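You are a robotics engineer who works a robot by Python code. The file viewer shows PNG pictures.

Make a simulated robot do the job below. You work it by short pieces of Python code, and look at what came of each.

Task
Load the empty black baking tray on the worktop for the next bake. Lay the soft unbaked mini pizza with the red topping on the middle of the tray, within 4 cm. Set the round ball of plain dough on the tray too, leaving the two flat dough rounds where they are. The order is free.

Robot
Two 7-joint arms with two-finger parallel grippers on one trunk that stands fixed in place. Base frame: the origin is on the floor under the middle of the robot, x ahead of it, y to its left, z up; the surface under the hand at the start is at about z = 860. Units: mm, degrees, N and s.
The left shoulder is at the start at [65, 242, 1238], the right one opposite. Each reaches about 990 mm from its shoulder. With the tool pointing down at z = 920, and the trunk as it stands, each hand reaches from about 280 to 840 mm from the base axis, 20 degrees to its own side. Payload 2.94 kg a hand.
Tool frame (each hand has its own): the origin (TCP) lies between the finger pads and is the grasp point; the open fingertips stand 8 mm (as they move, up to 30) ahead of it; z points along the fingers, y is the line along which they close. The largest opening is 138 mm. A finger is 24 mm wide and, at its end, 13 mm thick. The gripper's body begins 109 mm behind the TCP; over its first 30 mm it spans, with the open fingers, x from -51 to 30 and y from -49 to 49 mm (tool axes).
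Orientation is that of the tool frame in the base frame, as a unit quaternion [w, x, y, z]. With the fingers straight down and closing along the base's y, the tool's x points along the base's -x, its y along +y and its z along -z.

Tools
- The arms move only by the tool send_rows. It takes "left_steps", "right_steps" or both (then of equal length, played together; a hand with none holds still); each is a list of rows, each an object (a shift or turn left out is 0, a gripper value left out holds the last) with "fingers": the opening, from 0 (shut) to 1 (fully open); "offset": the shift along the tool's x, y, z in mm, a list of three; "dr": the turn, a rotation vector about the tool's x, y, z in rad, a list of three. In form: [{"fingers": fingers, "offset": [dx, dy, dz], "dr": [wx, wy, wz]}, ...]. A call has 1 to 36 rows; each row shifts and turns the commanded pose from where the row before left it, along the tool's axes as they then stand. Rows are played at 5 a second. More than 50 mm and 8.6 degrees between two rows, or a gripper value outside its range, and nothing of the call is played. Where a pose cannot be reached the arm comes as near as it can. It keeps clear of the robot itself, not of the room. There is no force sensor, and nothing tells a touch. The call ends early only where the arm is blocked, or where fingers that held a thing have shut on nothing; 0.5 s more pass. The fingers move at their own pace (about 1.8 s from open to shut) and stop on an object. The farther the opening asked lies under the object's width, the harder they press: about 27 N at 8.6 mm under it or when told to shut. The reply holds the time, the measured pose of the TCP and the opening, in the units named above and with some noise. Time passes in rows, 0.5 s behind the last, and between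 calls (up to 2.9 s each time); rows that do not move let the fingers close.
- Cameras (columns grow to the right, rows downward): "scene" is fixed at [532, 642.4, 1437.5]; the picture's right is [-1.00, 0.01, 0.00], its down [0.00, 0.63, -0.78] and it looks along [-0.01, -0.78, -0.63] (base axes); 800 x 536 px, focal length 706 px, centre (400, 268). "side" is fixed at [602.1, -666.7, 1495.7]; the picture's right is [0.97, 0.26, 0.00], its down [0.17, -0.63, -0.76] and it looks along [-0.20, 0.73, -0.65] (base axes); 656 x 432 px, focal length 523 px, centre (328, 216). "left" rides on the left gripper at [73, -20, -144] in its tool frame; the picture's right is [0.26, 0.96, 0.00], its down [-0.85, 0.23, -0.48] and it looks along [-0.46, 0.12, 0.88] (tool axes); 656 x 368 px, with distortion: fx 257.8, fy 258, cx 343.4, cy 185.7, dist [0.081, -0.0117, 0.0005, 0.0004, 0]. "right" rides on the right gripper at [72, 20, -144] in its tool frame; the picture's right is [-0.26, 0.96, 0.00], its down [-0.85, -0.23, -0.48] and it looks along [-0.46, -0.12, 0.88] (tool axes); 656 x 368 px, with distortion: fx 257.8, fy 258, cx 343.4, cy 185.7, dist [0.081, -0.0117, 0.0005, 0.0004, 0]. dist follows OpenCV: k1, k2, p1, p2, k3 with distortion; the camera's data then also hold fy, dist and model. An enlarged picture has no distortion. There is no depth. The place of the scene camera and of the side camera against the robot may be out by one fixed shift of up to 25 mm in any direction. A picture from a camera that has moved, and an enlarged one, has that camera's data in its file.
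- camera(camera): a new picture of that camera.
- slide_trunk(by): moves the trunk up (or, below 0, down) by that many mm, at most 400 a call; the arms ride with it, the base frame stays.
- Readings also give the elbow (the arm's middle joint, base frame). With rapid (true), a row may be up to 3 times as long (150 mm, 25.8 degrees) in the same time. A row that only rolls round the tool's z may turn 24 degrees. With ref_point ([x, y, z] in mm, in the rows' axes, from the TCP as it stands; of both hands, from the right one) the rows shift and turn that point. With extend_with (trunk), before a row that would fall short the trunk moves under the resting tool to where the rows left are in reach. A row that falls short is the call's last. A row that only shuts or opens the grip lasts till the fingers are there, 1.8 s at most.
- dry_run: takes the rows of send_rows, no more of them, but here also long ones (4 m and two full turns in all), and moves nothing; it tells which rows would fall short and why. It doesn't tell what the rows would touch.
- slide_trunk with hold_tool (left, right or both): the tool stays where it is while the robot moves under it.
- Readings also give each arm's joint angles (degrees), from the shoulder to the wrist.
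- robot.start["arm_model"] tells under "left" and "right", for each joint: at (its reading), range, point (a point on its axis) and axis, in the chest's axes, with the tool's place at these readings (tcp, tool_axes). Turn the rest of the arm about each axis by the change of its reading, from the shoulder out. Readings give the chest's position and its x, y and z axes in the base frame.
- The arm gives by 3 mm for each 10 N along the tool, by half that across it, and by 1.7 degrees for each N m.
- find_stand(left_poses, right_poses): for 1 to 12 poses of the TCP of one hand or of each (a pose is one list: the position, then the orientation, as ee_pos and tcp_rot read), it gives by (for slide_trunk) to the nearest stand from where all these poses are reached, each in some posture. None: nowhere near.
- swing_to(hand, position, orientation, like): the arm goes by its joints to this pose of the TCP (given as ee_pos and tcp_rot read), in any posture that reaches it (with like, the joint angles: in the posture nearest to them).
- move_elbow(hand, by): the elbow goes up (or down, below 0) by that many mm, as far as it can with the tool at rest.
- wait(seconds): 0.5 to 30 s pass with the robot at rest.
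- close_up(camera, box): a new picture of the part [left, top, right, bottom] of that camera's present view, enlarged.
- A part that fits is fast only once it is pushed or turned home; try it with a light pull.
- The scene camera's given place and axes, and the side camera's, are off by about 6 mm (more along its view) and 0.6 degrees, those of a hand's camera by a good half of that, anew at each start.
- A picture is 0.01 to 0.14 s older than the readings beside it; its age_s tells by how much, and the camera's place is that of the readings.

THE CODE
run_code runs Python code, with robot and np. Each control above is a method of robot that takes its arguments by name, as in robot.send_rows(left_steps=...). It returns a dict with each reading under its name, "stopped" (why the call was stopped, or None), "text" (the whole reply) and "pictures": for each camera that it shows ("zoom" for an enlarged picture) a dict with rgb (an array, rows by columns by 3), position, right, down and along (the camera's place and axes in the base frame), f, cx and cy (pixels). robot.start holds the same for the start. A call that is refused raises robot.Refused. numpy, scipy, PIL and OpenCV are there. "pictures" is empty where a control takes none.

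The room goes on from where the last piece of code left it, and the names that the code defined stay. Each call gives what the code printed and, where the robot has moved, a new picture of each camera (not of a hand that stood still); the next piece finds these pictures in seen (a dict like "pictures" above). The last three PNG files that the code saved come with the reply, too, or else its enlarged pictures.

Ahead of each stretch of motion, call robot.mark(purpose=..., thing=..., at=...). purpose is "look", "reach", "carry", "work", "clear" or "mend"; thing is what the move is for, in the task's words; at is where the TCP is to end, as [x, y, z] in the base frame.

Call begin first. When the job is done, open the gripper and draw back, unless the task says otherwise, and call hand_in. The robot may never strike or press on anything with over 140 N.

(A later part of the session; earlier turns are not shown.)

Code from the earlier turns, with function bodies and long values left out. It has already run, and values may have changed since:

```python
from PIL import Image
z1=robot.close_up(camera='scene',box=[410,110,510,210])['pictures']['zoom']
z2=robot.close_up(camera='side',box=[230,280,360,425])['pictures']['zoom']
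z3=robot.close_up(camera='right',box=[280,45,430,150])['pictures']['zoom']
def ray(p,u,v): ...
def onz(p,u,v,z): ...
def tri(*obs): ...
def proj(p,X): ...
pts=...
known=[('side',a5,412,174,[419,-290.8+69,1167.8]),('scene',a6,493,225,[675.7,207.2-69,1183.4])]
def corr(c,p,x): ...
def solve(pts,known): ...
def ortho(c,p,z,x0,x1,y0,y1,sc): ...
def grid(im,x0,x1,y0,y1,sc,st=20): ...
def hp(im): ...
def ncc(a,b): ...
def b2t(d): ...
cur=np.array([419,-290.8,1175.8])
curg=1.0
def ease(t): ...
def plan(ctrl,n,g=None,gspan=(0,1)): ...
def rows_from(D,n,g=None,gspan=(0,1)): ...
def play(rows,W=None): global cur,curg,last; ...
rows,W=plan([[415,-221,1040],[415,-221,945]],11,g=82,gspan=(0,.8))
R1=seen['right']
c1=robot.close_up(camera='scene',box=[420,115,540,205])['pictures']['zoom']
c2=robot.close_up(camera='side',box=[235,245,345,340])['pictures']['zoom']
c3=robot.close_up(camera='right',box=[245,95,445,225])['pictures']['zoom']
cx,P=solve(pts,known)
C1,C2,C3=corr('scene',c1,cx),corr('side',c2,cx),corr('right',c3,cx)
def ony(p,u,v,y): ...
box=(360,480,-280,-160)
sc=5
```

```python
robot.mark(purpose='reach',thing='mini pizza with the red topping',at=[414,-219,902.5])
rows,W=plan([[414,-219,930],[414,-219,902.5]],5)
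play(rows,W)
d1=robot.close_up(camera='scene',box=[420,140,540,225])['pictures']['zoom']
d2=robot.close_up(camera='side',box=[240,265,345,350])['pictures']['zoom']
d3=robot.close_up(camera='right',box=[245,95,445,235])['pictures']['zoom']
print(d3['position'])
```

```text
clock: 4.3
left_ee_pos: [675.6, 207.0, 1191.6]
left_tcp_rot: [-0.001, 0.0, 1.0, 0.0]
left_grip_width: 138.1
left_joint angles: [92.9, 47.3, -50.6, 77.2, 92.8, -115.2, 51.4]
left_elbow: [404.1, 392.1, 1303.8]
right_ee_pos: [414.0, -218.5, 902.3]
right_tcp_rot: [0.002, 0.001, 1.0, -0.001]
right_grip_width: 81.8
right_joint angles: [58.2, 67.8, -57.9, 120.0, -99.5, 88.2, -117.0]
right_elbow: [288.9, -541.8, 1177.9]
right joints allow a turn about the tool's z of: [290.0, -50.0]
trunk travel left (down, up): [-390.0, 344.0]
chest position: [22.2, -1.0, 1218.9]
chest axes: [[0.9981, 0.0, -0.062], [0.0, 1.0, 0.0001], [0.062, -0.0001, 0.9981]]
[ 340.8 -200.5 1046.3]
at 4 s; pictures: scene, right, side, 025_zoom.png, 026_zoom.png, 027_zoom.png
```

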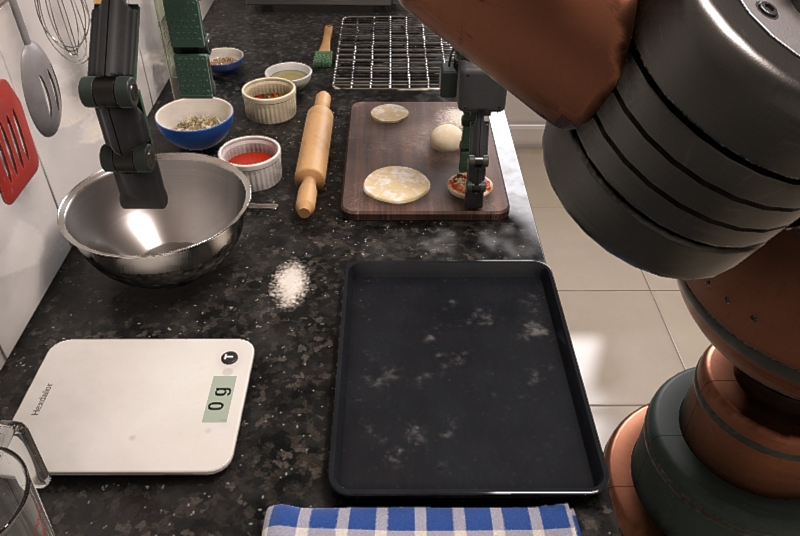

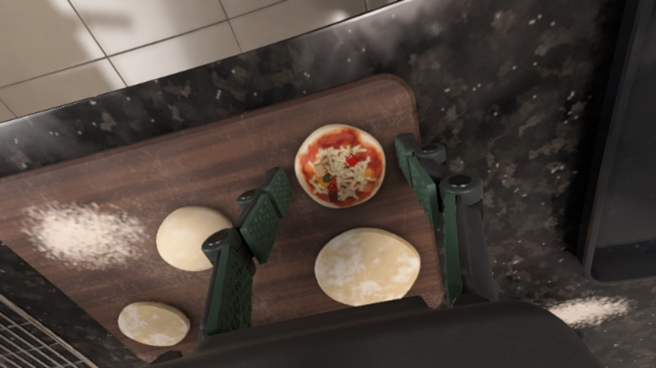

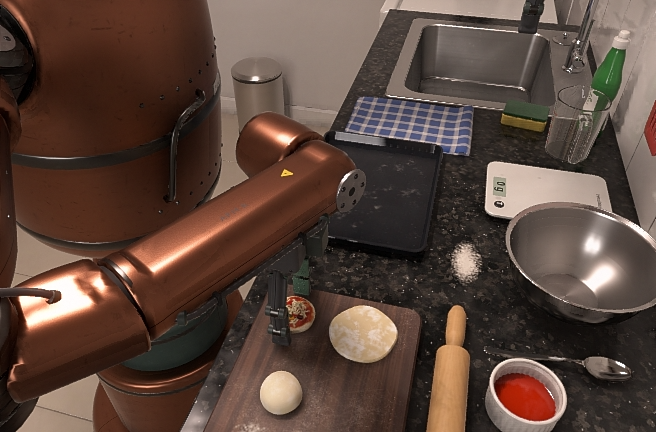

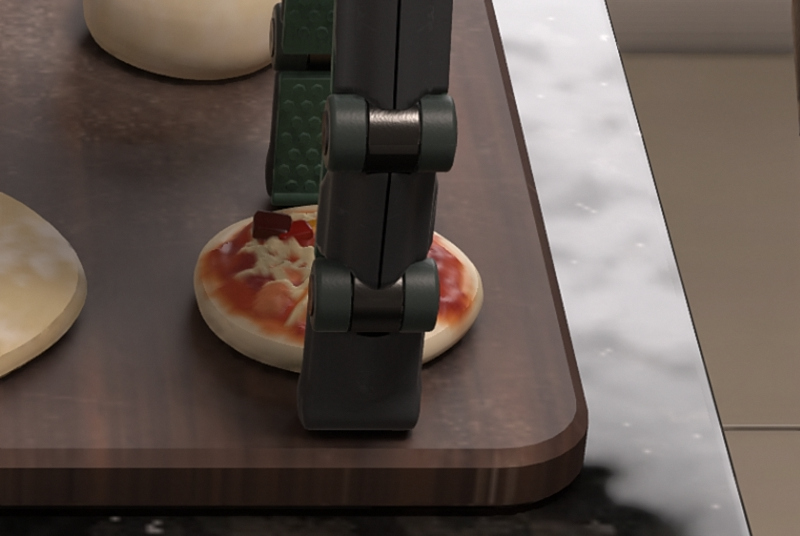

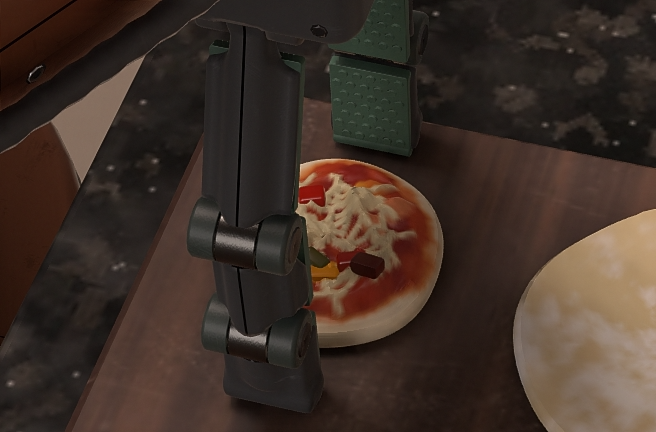

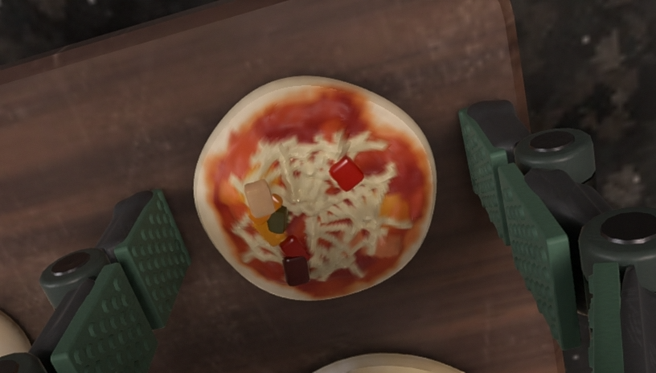

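```python
D1,D2=corr('scene',d1,cx),corr('side',d2,cx)
print(ony(D2,333,146,-177.6),ony(D2,410,156,-177.6),ony(D1,273,205,-259.4))
play([{'fingers':70/138},{'fingers':64/138},{'fingers':60/138}])
d1=robot.close_up(camera='scene',box=[420,140,540,225])['pictures']['zoom']
d2=robot.close_up(camera='side',box=[240,265,345,350])['pictures']['zoom']
d3=robot.close_up(camera='right',box=[245,95,445,235])['pictures']['zoom']
```

```text
[ 402.7 -177.6  870.4] [ 427.  -177.6  873.4] [ 426.9 -259.4  873.8]
clock: 5.8
left_ee_pos: [675.2, 207.1, 1191.6]
left_tcp_rot: [-0.001, 0.0, 1.0, 0.0]
left_grip_width: 138.1
left_joint angles: [92.9, 47.3, -50.6, 77.2, 92.8, -115.2, 51.4]
left_elbow: [404.1, 392.1, 1303.8]
right_ee_pos: [414.4, -220.0, 905.3]
right_tcp_rot: [0.0, 0.0, 1.0, 0.0]
right_grip_width: 60.2
right_joint angles: [58.3, 68.0, -57.8, 119.9, -99.1, 88.2, -117.3]
right_elbow: [287.7, -545.9, 1178.0]
right joints allow a turn about the tool's z of: [290.0, -50.0]
trunk travel left (down, up): [-390.0, 344.0]
chest position: [21.8, -0.8, 1218.9]
chest axes: [[0.9981, -0.0001, -0.0616], [0.0001, 1.0, -0.0001], [0.0616, 0.0001, 0.9981]]
at 6 s; pictures: scene, right, side, 030_zoom.png, 031_zoom.png, 032_zoom.png
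```

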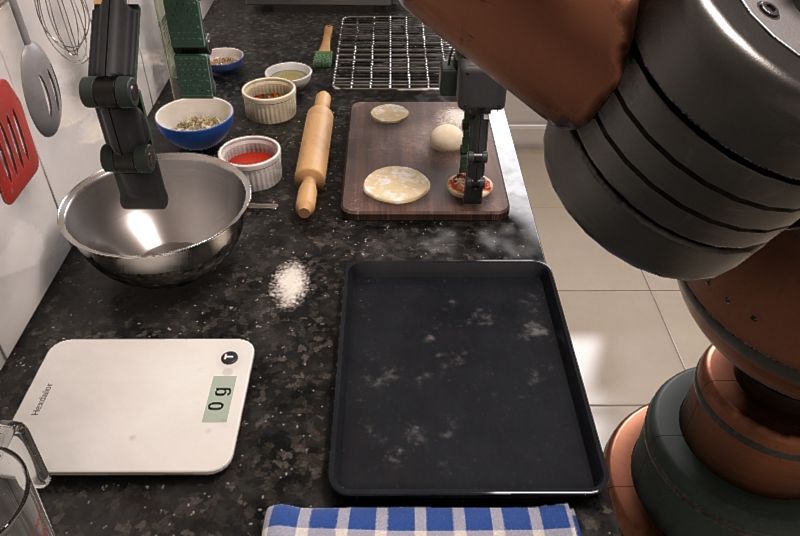

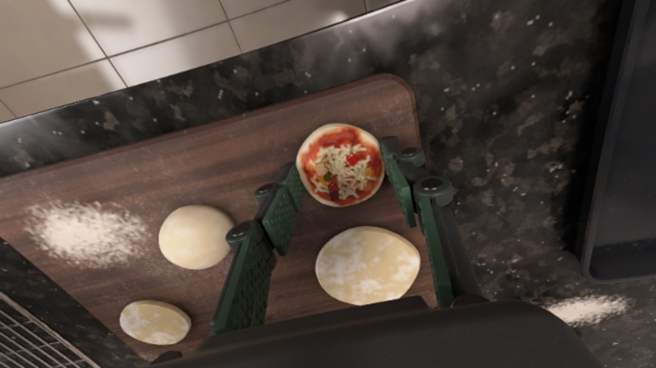

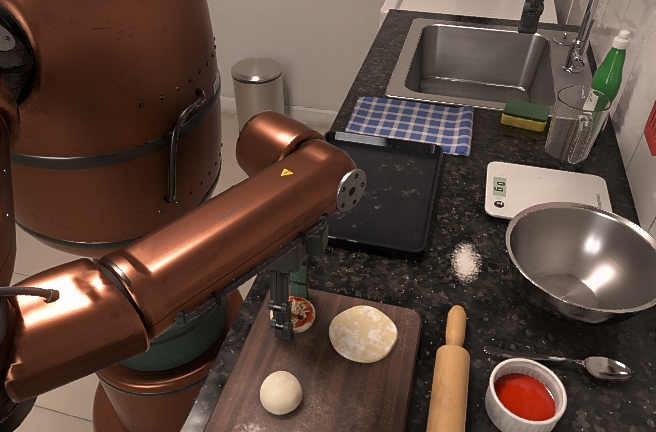

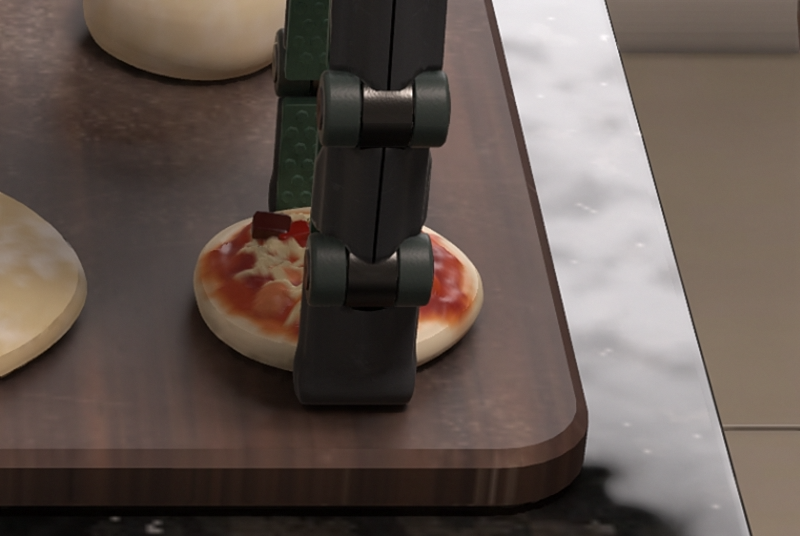

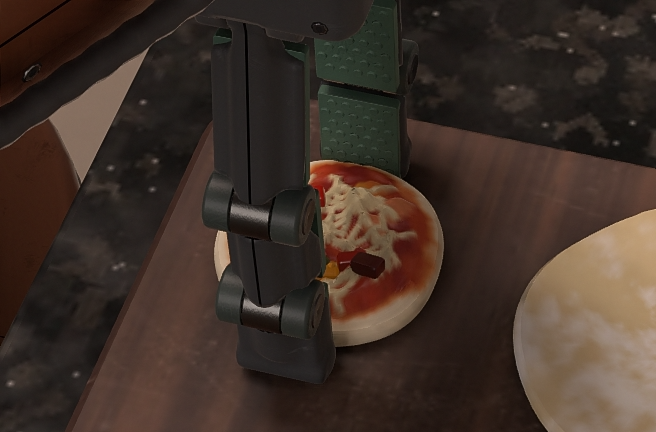

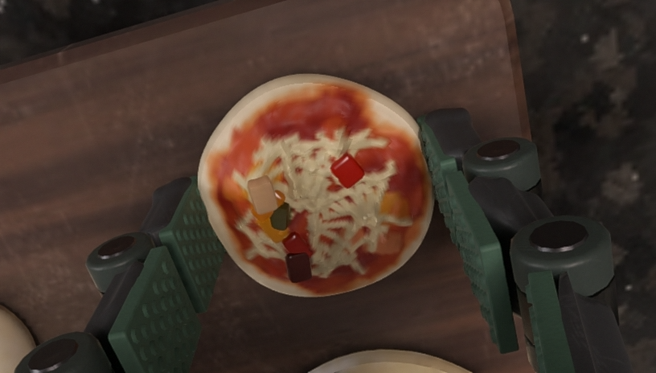

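```python
robot.mark(purpose='carry',thing='mini pizza with the red topping',at=[457,119,892])
rows,W=plan([[414,-219,925],[414.5,-215,940]],5)
play([{'fingers':56.5/138}]+rows,W)
e1=robot.close_up(camera='scene',box=[420,125,540,210])['pictures']['zoom']
e2=robot.close_up(camera='side',box=[235,255,340,340])['pictures']['zoom']
e3=robot.close_up(camera='right',box=[245,95,445,235])['pictures']['zoom']
```

```text
clock: 7.7
left_ee_pos: [675.6, 207.1, 1191.5]
left_tcp_rot: [-0.001, 0.0, 1.0, 0.0]
left_grip_width: 138.1
left_joint angles: [92.9, 47.3, -50.6, 77.2, 92.8, -115.2, 51.4]
left_elbow: [404.1, 392.1, 1303.8]
right_ee_pos: [415.0, -215.3, 939.7]
right_tcp_rot: [0.001, 0.0, 1.0, 0.0]
right_grip_width: 55.3
right_joint angles: [61.3, 68.6, -55.8, 120.7, -95.3, 91.1, -116.2]
right_elbow: [291.4, -542.7, 1194.3]
right joints allow a turn about the tool's z of: [290.0, -50.0]
trunk travel left (down, up): [-390.0, 344.0]
chest position: [22.3, -1.0, 1218.8]
chest axes: [[0.9981, 0.0, -0.062], [0.0, 1.0, 0.0], [0.062, 0.0, 0.9981]]
at 8 s; pictures: scene, right, side, 035_zoom.png, 036_zoom.png, 037_zoom.png
```

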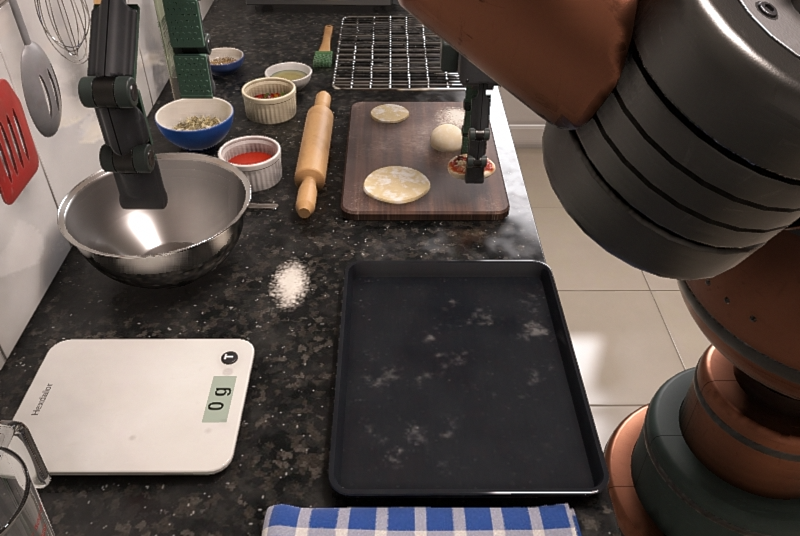

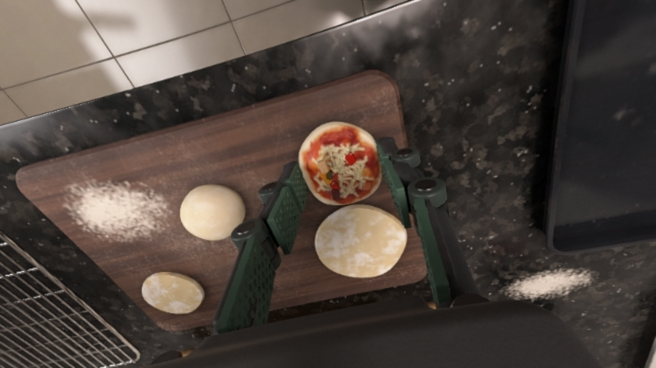

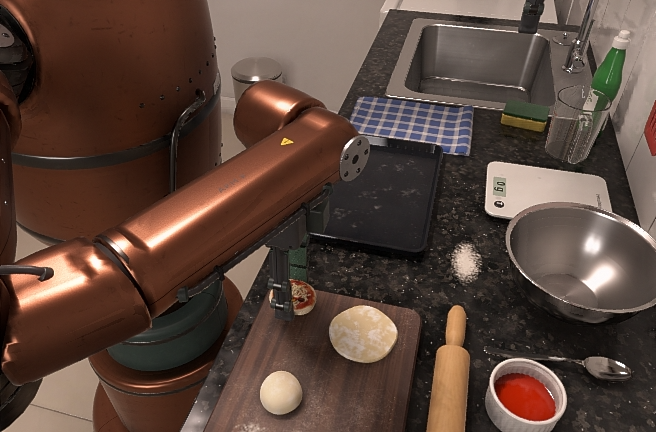

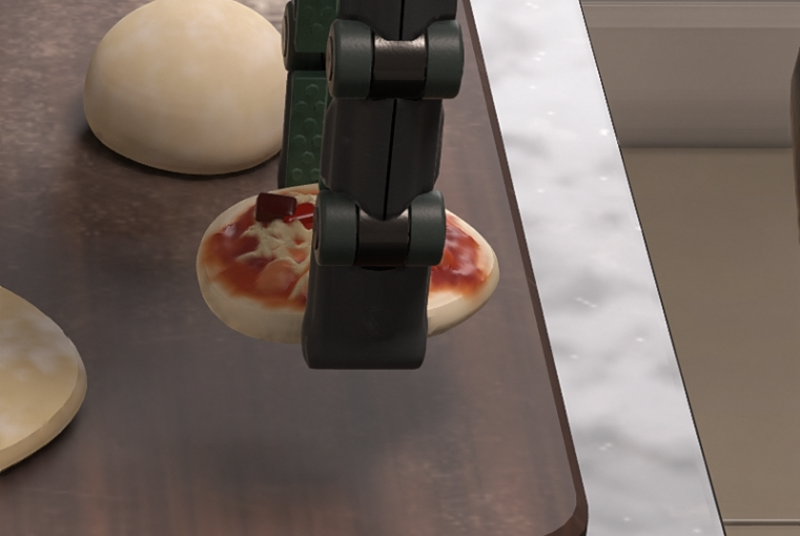

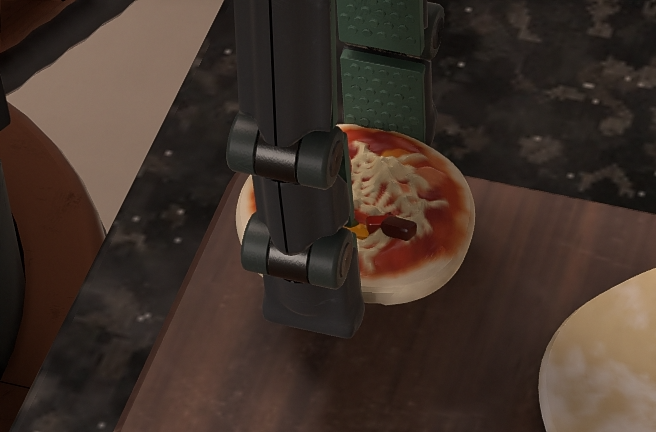

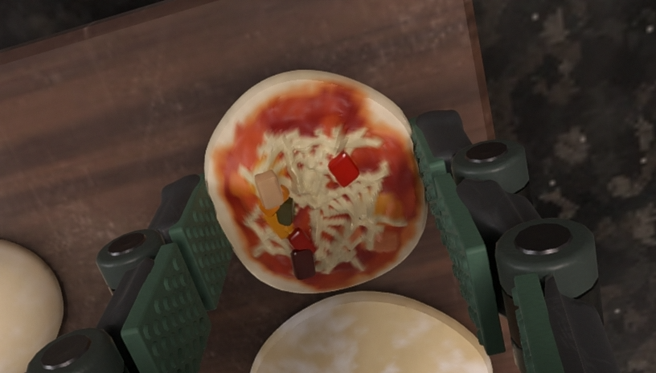

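```python
rows,W=plan([[420,-170,960],[455,100,960],[457,119,950],[457,119,893]],18)
print(W.round(0))
play(rows,W)
e1=robot.close_up(camera='scene',box=[380,310,520,410])['pictures']['zoom']
e2=robot.close_up(camera='side',box=[310,140,420,230])['pictures']['zoom']
e3=robot.close_up(camera='right',box=[245,95,445,235])['pictures']['zoom']
```

```text
[[ 414. -215.  940.]
 [ 415. -212.  941.]
 [ 416. -203.  944.]
 [ 418. -189.  946.]
 [ 420. -170.  949.]
 [ 423. -147.  951.]
 [ 426. -121.  953.]
 [ 430.  -93.  954.]
 [ 434.  -63.  954.]
 [ 438.  -33.  954.]
 [ 442.   -2.  953.]
 [ 445.   27.  951.]
 [ 449.   55.  948.]
 [ 452.   81.  943.]
 [ 455.  102.  934.]
 [ 456.  115.  920.]
 [ 457.  118.  906.]
 [ 457.  119.  896.]
 [ 457.  119.  893.]]
clock: 11.9
left_ee_pos: [675.6, 207.4, 1191.5]
left_tcp_rot: [-0.001, 0.0, 1.0, 0.0]
left_grip_width: 138.1
left_joint angles: [93.0, 47.3, -50.5, 77.1, 92.8, -115.2, 51.4]
left_elbow: [404.1, 392.1, 1303.8]
right_ee_pos: [457.5, 118.6, 893.4]
right_tcp_rot: [0.0, 0.0, 1.0, 0.0]
right_grip_width: 55.3
right_joint angles: [79.3, 16.5, -68.4, 83.1, -104.4, 92.3, -100.2]
right_elbow: [429.1, -229.3, 1143.0]
right joints allow a turn about the tool's z of: [280.0, -70.0]
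trunk travel left (down, up): [-390.0, 344.0]
chest position: [22.4, -0.7, 1218.3]
chest axes: [[0.9981, 0.0, -0.0623], [0.0, 1.0, -0.0002], [0.0623, 0.0002, 0.9981]]
at 12 s; pictures: scene, right, side, 040_zoom.png, 041_zoom.png, 042_zoom.png
```

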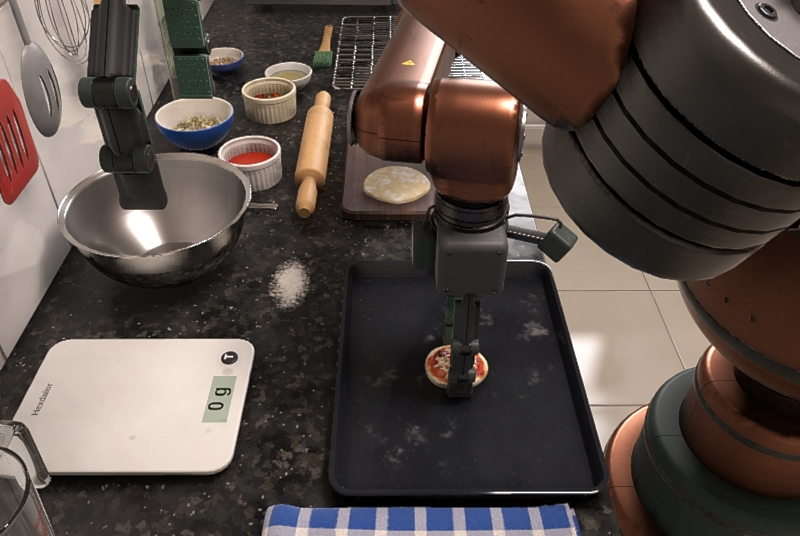

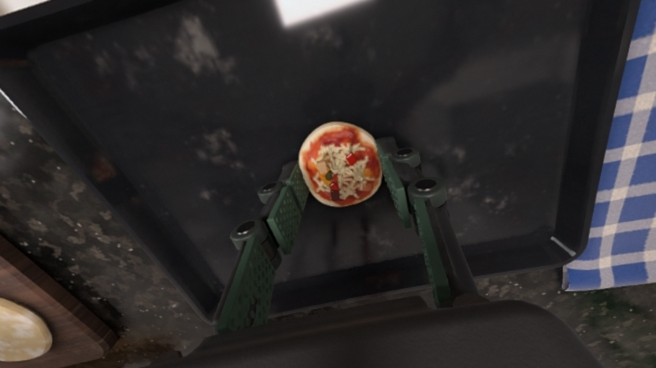

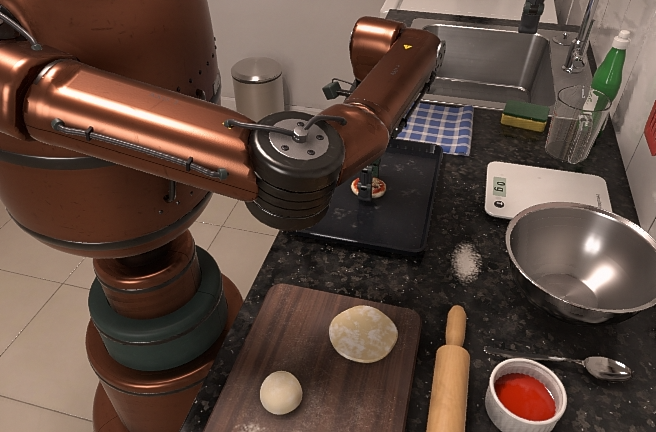

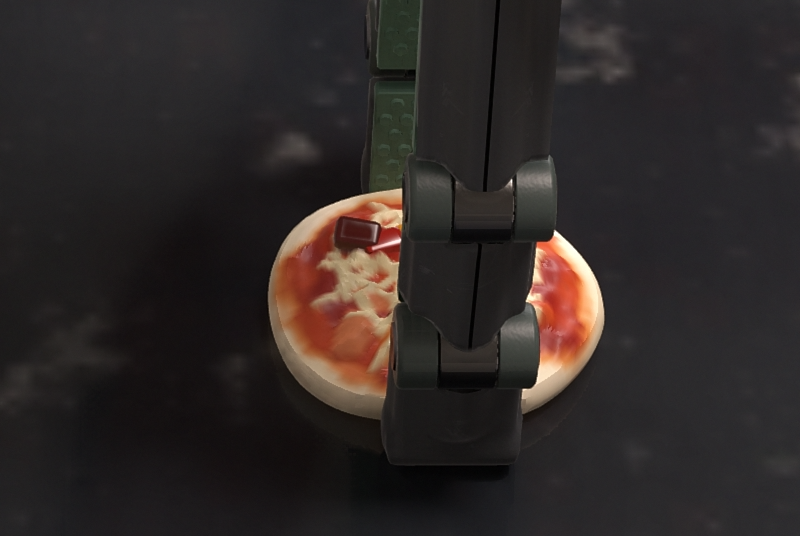

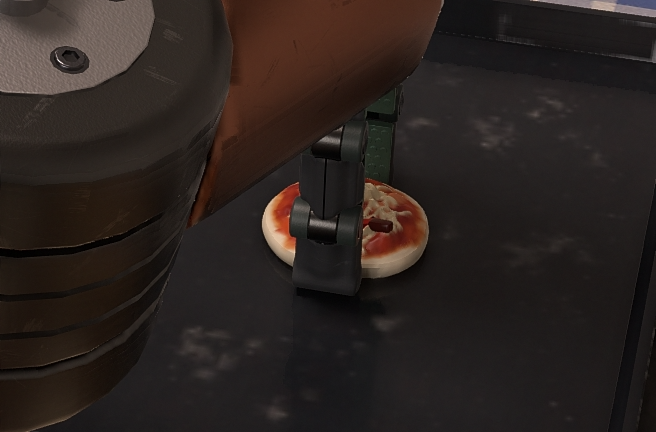

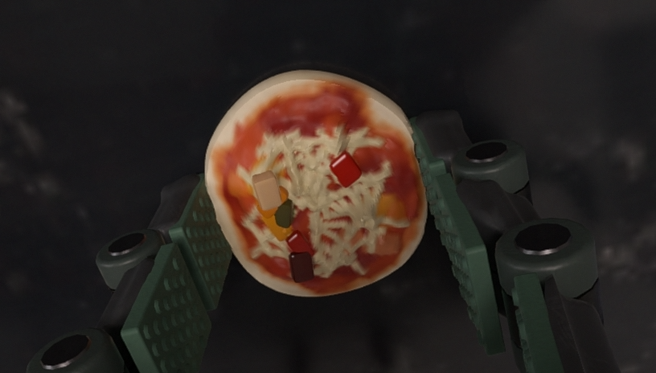

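```python
box=(390,490,-400,-290);sc=4
ims=[grid(ortho(c,p,885,*box,sc),*box,sc,10) for c,p in (('right',z3),('right',R1),('side',z2),('scene',z1))]
Image.fromarray(np.vstack([np.hstack(ims[:2]),np.hstack(ims[2:])])).save('o1.png')
box=(300,620,-80,320);sc=2
Image.fromarray(grid(np.clip(ortho('right',seen['right'],860,*box,sc)*1.7,0,255).astype('u1'),*box,sc,50)).save('o2.png')
```

```text
at 12 s; pictures: o1.png, o2.png
```

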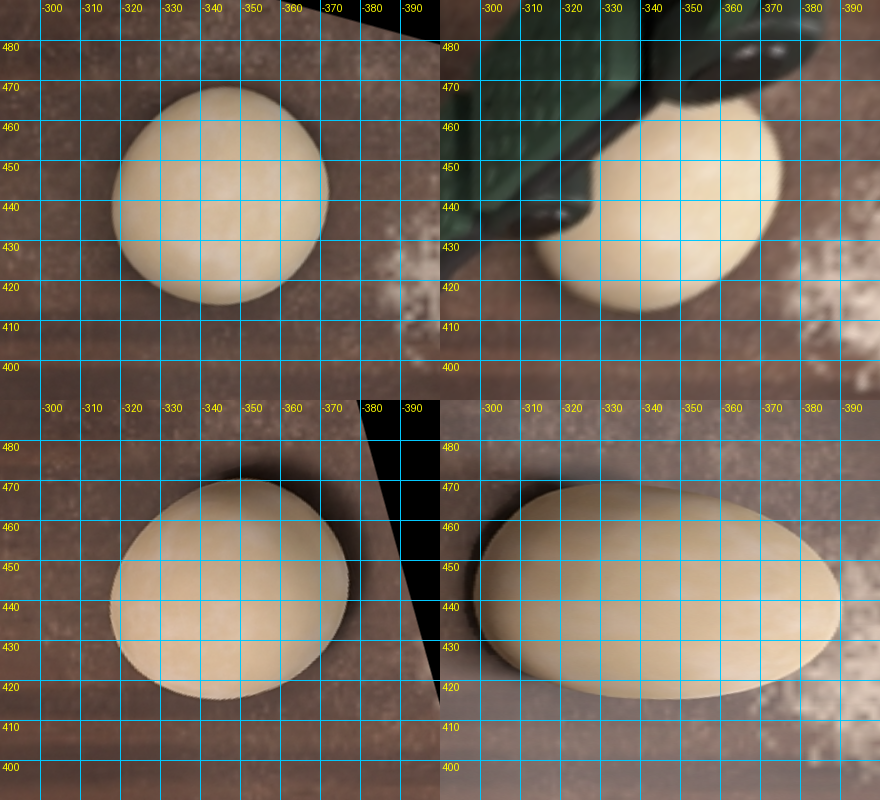

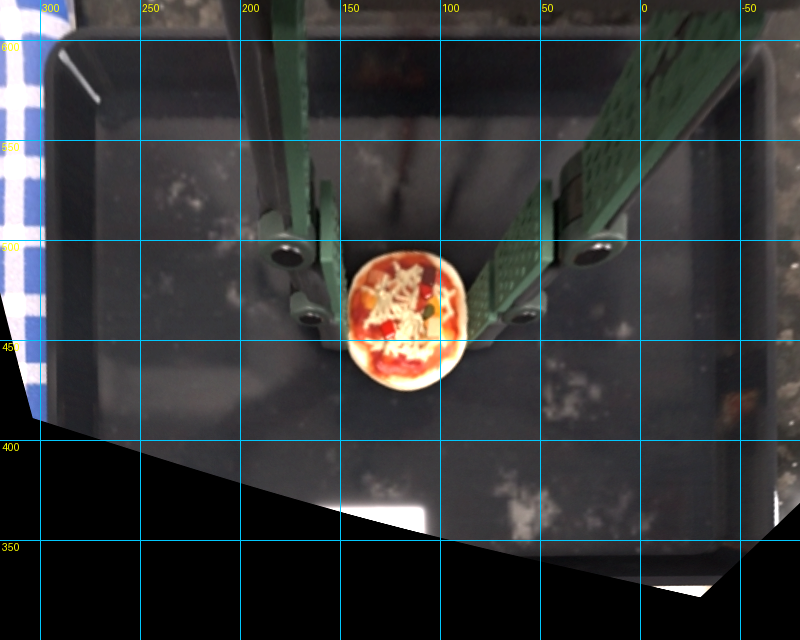

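```python
robot.mark(purpose='clear',thing='mini pizza with the red topping',at=[457,114,935])
pre=[{'offset':b2t([0,0,-1])},{'fingers':66/138,'offset':b2t([0,0,-.5])},{'fingers':78/138}]
cur=cur+[0,0,-1.5]
rows,W=plan([[457,119,922],[457,114,935]],4)
play(pre+rows,W);
```

```text
clock: 14.1
left_ee_pos: [675.6, 207.4, 1191.4]
left_tcp_rot: [-0.001, 0.0, 1.0, 0.0]
left_grip_width: 138.1
left_joint angles: [93.0, 47.3, -50.5, 77.1, 92.8, -115.2, 51.4]
left_elbow: [404.1, 392.1, 1303.8]
right_ee_pos: [456.3, 114.5, 934.8]
right_tcp_rot: [0.0, 0.0, 1.0, 0.0]
right_grip_width: 77.5
right_joint angles: [82.2, 18.1, -66.1, 85.0, -101.3, 95.1, -99.2]
right_elbow: [435.3, -231.7, 1169.1]
right joints allow a turn about the tool's z of: [280.0, -70.0]
trunk travel left (down, up): [-390.0, 344.0]
chest position: [22.4, -0.6, 1218.3]
chest axes: [[0.9981, 0.0, -0.0623], [0.0, 1.0, -0.0002], [0.0623, 0.0002, 0.9981]]
at 14 s; pictures: scene, right, side
```

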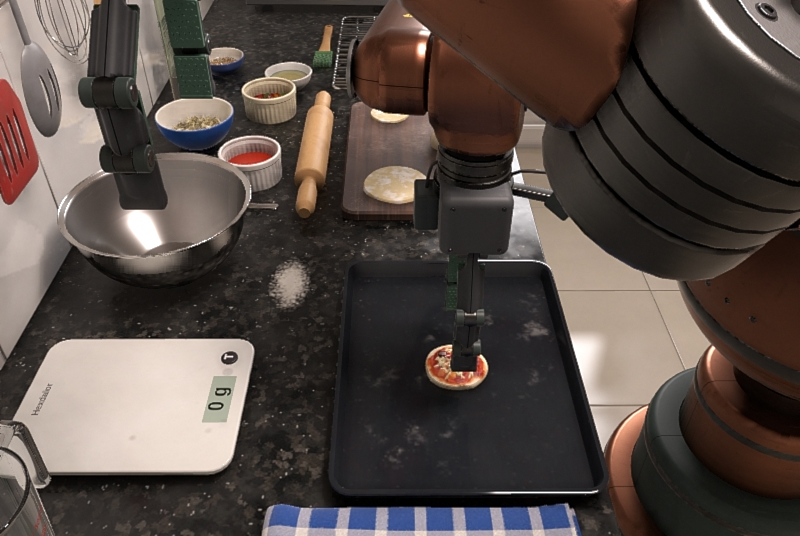

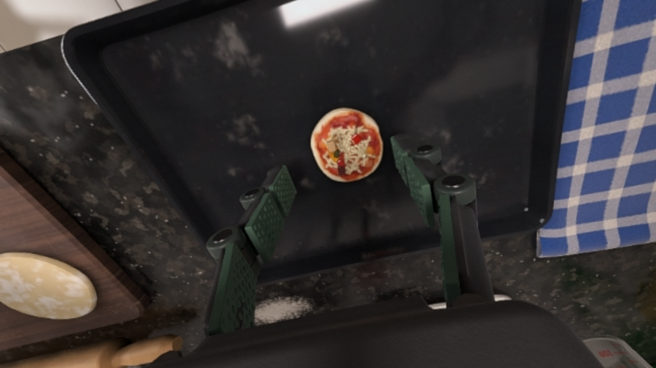

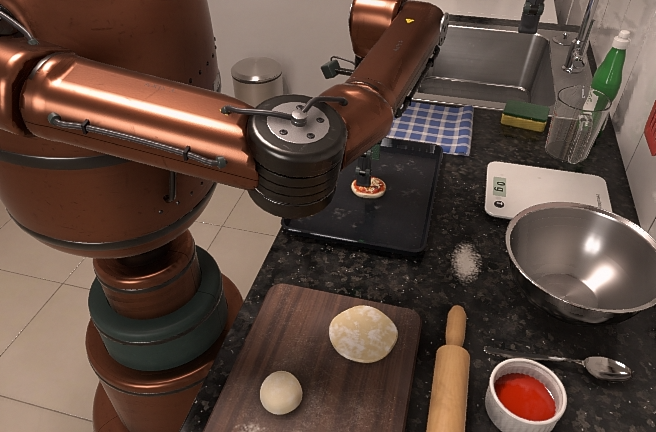

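```python
def bz(C,n=200):
    C=np.array(C,float);out=[]
    for t in np.linspace(0,1,n):
        Q=C.copy()
        while len(Q)>1:Q=Q[:-1]*(1-t)+Q[1:]*t
        out.append(Q[0])
    return np.array(out)
B=np.array([441.5,-344.5,907.])
D=np.vstack([bz([cur,[456,85,985],[450,-100,990],[444,-270,990]]),bz([[444,-270,990],[442,-330,990],[441.5,-344.5,985],[441.5,-344.5,945]]),bz([[441.5,-344.5,945],B])])
rows,W=rows_from(D,20)
print(W.round(0))
robot.mark(purpose='reach',thing='round ball of plain dough',at=B.tolist())
play(rows,W)
g1=robot.close_up(camera='scene',box=[390,90,510,175])['pictures']['zoom']
g2=robot.close_up(camera='side',box=[225,340,335,432])['pictures']['zoom']
g3=robot.close_up(camera='right',box=[245,95,445,235])['pictures']['zoom']
```

```text
[[ 457.  114.  935.]
 [ 457.  112.  938.]
 [ 457.  104.  946.]
 [ 456.   89.  955.]
 [ 455.   68.  964.]
 [ 455.   41.  971.]
 [ 454.    9.  977.]
 [ 452.  -26.  981.]
 [ 451.  -64.  985.]
 [ 450. -103.  987.]
 [ 448. -143.  988.]
 [ 447. -183.  989.]
 [ 446. -222.  990.]
 [ 444. -260.  990.]
 [ 443. -295.  990.]
 [ 442. -327.  984.]
 [ 442. -343.  963.]
 [ 442. -344.  940.]
 [ 442. -344.  922.]
 [ 442. -344.  911.]
 [ 442. -344.  907.]]
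clock: 18.6
left_ee_pos: [675.6, 206.9, 1191.6]
left_tcp_rot: [-0.001, 0.0, 1.0, 0.0]
left_grip_width: 138.1
left_joint angles: [92.9, 47.3, -50.6, 77.2, 92.8, -115.1, 51.4]
left_elbow: [403.0, 391.5, 1304.0]
right_ee_pos: [442.0, -345.6, 908.0]
right_tcp_rot: [0.0, 0.0, 1.0, 0.0]
right_grip_width: 77.5
right_joint angles: [49.3, 83.2, -52.4, 112.4, -93.7, 81.5, -139.4]
right_elbow: [203.4, -592.2, 1220.0]
right joints allow a turn about the tool's z of: [310.0, -30.0]
trunk travel left (down, up): [-390.0, 344.0]
chest position: [22.7, 0.3, 1220.3]
chest axes: [[0.9981, -0.0001, -0.0617], [0.0001, 1.0, 0.0002], [0.0617, -0.0002, 0.9981]]
at 19 s; pictures: scene, right, side, 047_zoom.png, 048_zoom.png, 049_zoom.png
```

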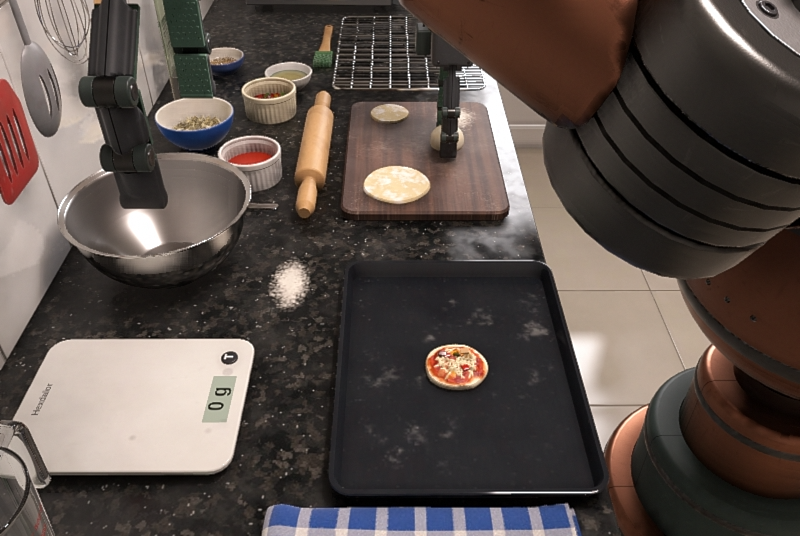

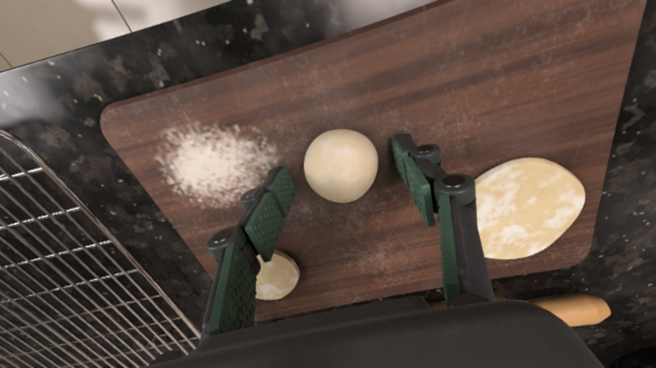

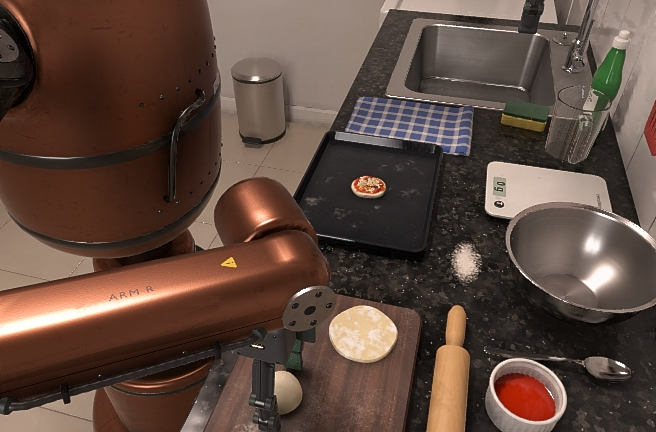

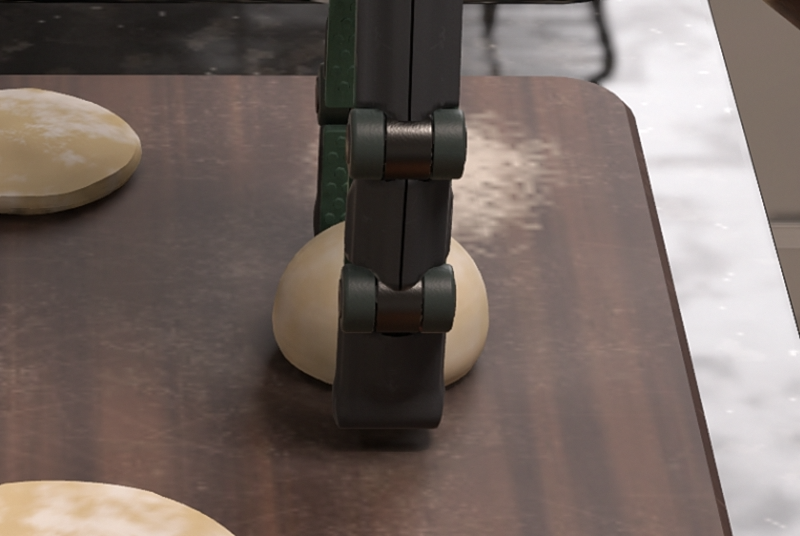

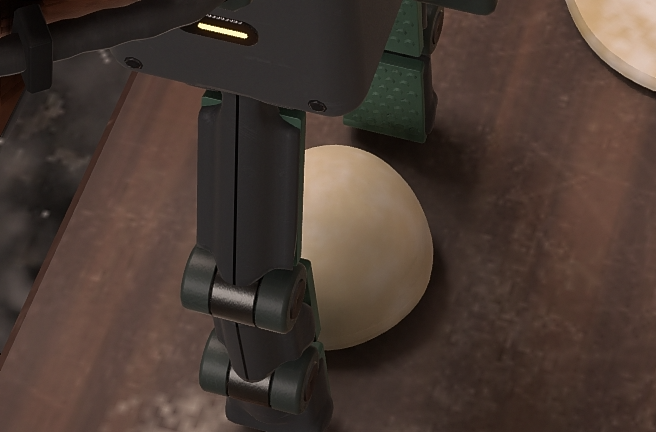

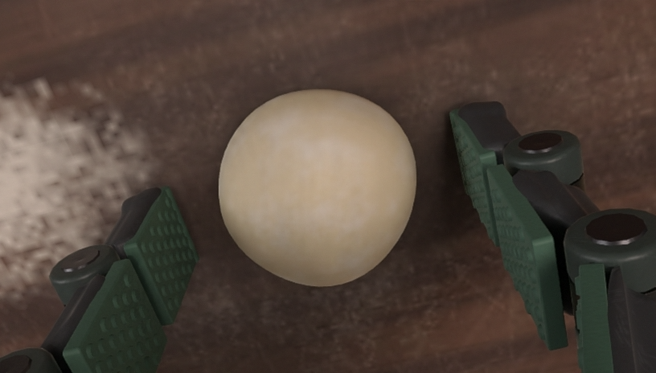

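```python
play([{'fingers':60/138},{'fingers':52/138},{'fingers':46/138}])
robot.mark(purpose='carry',thing='round ball of plain dough',at=[457,28,895])
rows,W=plan([[441.5,-344.5,930],[442,-341,942]],5)
play(rows,W)
g1=robot.close_up(camera='scene',box=[390,80,510,165])['pictures']['zoom']
g2=robot.close_up(camera='side',box=[225,330,335,422])['pictures']['zoom']
g3=robot.close_up(camera='right',box=[245,95,445,235])['pictures']['zoom']
```

```text
clock: 20.2
left_ee_pos: [675.5, 207.0, 1191.6]
left_tcp_rot: [-0.001, 0.0, 1.0, 0.0]
left_grip_width: 138.1
left_joint angles: [92.9, 47.3, -50.6, 77.2, 92.8, -115.1, 51.4]
left_elbow: [403.0, 391.5, 1304.0]
right_ee_pos: [441.9, -345.8, 907.8]
right_tcp_rot: [-0.001, 0.0, 1.0, 0.0]
right_grip_width: 45.9
right_joint angles: [49.2, 83.3, -52.4, 112.3, -93.6, 81.4, -139.5]
right_elbow: [203.4, -592.2, 1220.0]
right joints allow a turn about the tool's z of: [310.0, -30.0]
trunk travel left (down, up): [-390.0, 344.0]
chest position: [22.7, 0.3, 1220.3]
chest axes: [[0.9981, 0.0, -0.0617], [0.0, 1.0, 0.0001], [0.0617, -0.0001, 0.9981]]
clock: 21.9
left_ee_pos: [675.5, 206.9, 1191.5]
left_tcp_rot: [-0.001, 0.0, 1.0, 0.0]
left_grip_width: 138.1
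left_joint angles: [92.9, 47.3, -50.6, 77.2, 92.8, -115.2, 51.4]
left_elbow: [402.1, 388.7, 1304.3]
right_ee_pos: [441.4, -343.1, 941.6]
right_tcp_rot: [-0.001, 0.0, 1.0, 0.0]
right_grip_width: 45.9
right_joint angles: [51.8, 84.5, -50.6, 113.3, -90.7, 84.7, -138.9]
right_elbow: [202.8, -594.2, 1231.1]
right joints allow a turn about the tool's z of: [310.0, -30.0]
trunk travel left (down, up): [-390.0, 344.0]
chest position: [22.7, 0.3, 1220.3]
chest axes: [[0.9981, 0.0, -0.0617], [0.0, 1.0, 0.0002], [0.0617, -0.0002, 0.9981]]
at 22 s; pictures: scene, right, side, 053_zoom.png, 054_zoom.png, 055_zoom.png
```

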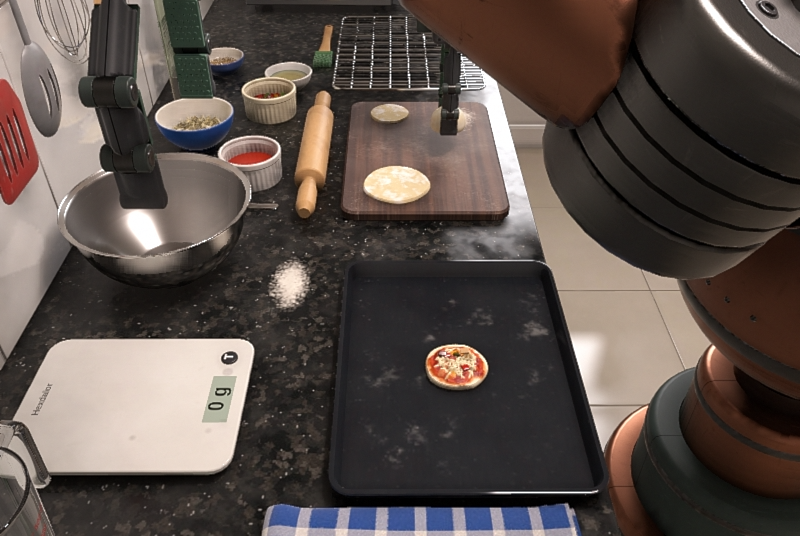

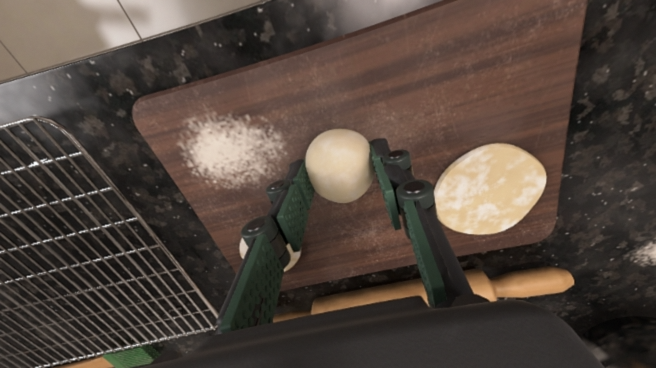

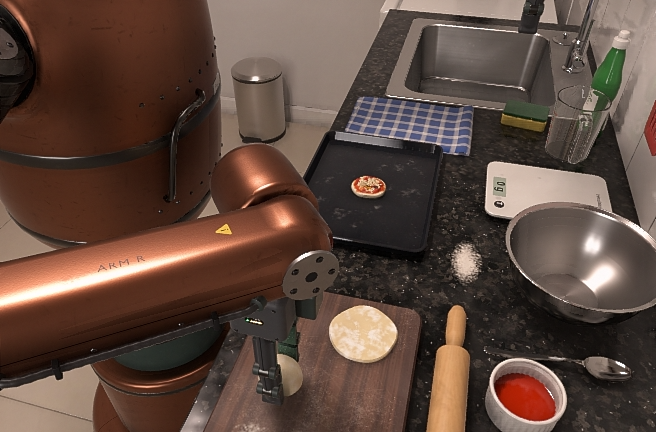

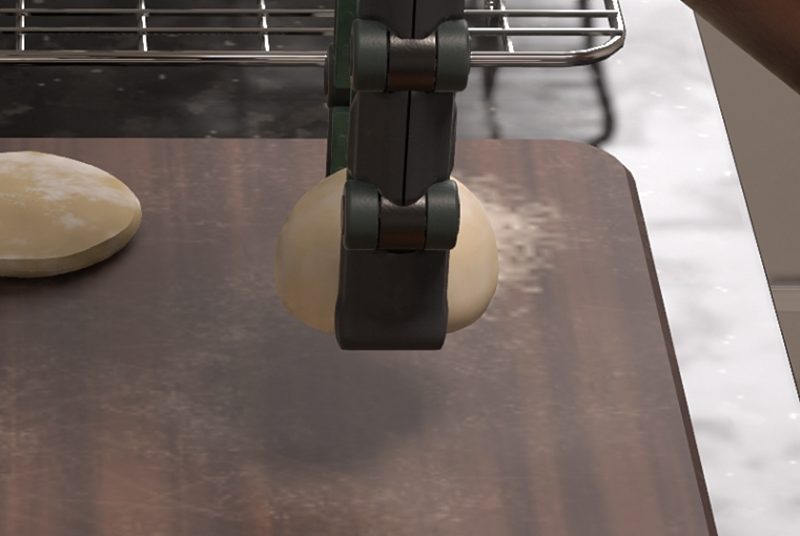

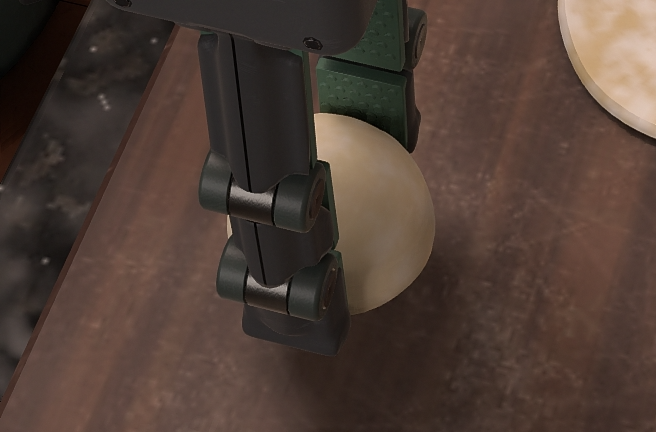

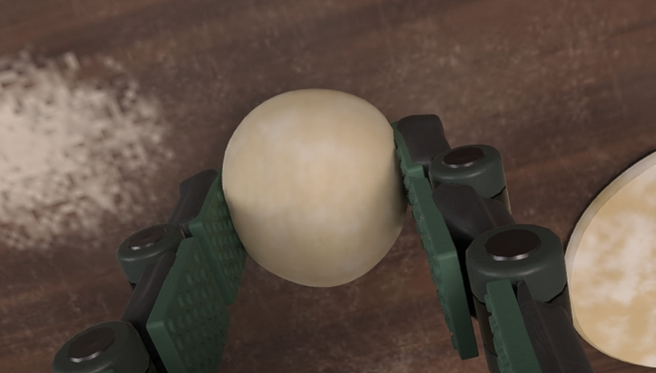

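```python
T=np.array([457,26,894.5])
D=np.vstack([bz([cur,[443,-320,962],[448,-200,962],[454,-50,962]]),bz([[454,-50,962],[456,5,962],[457,26,955],[457,26,922]]),bz([[457,26,922],T])])
rows,W=rows_from(D,19)
play(rows,W)
g1=robot.close_up(camera='scene',box=[370,260,530,400])['pictures']['zoom']
g2=robot.close_up(camera='side',box=[305,165,415,255])['pictures']['zoom']
g3=robot.close_up(camera='right',box=[245,95,445,235])['pictures']['zoom']
```

```text
clock: 26.1
left_ee_pos: [675.6, 207.3, 1191.5]
left_tcp_rot: [-0.001, 0.0, 1.0, 0.0]
left_grip_width: 138.1
left_joint angles: [92.9, 47.3, -50.6, 77.2, 92.8, -115.1, 51.4]
left_elbow: [405.7, 391.4, 1302.4]
right_ee_pos: [456.4, 26.2, 895.2]
right_tcp_rot: [-0.001, 0.0, 1.0, -0.001]
right_grip_width: 45.9
right_joint angles: [73.7, 29.4, -65.8, 96.0, -104.5, 94.0, -101.8]
right_elbow: [420.9, -319.5, 1137.7]
right joints allow a turn about the tool's z of: [280.0, -70.0]
trunk travel left (down, up): [-390.0, 344.0]
chest position: [22.8, 0.6, 1220.3]
chest axes: [[0.9981, 0.0, -0.0617], [0.0, 1.0, -0.0001], [0.0617, 0.0001, 0.9981]]
at 26 s; pictures: scene, right, side, 058_zoom.png, 059_zoom.png, 060_zoom.png
```

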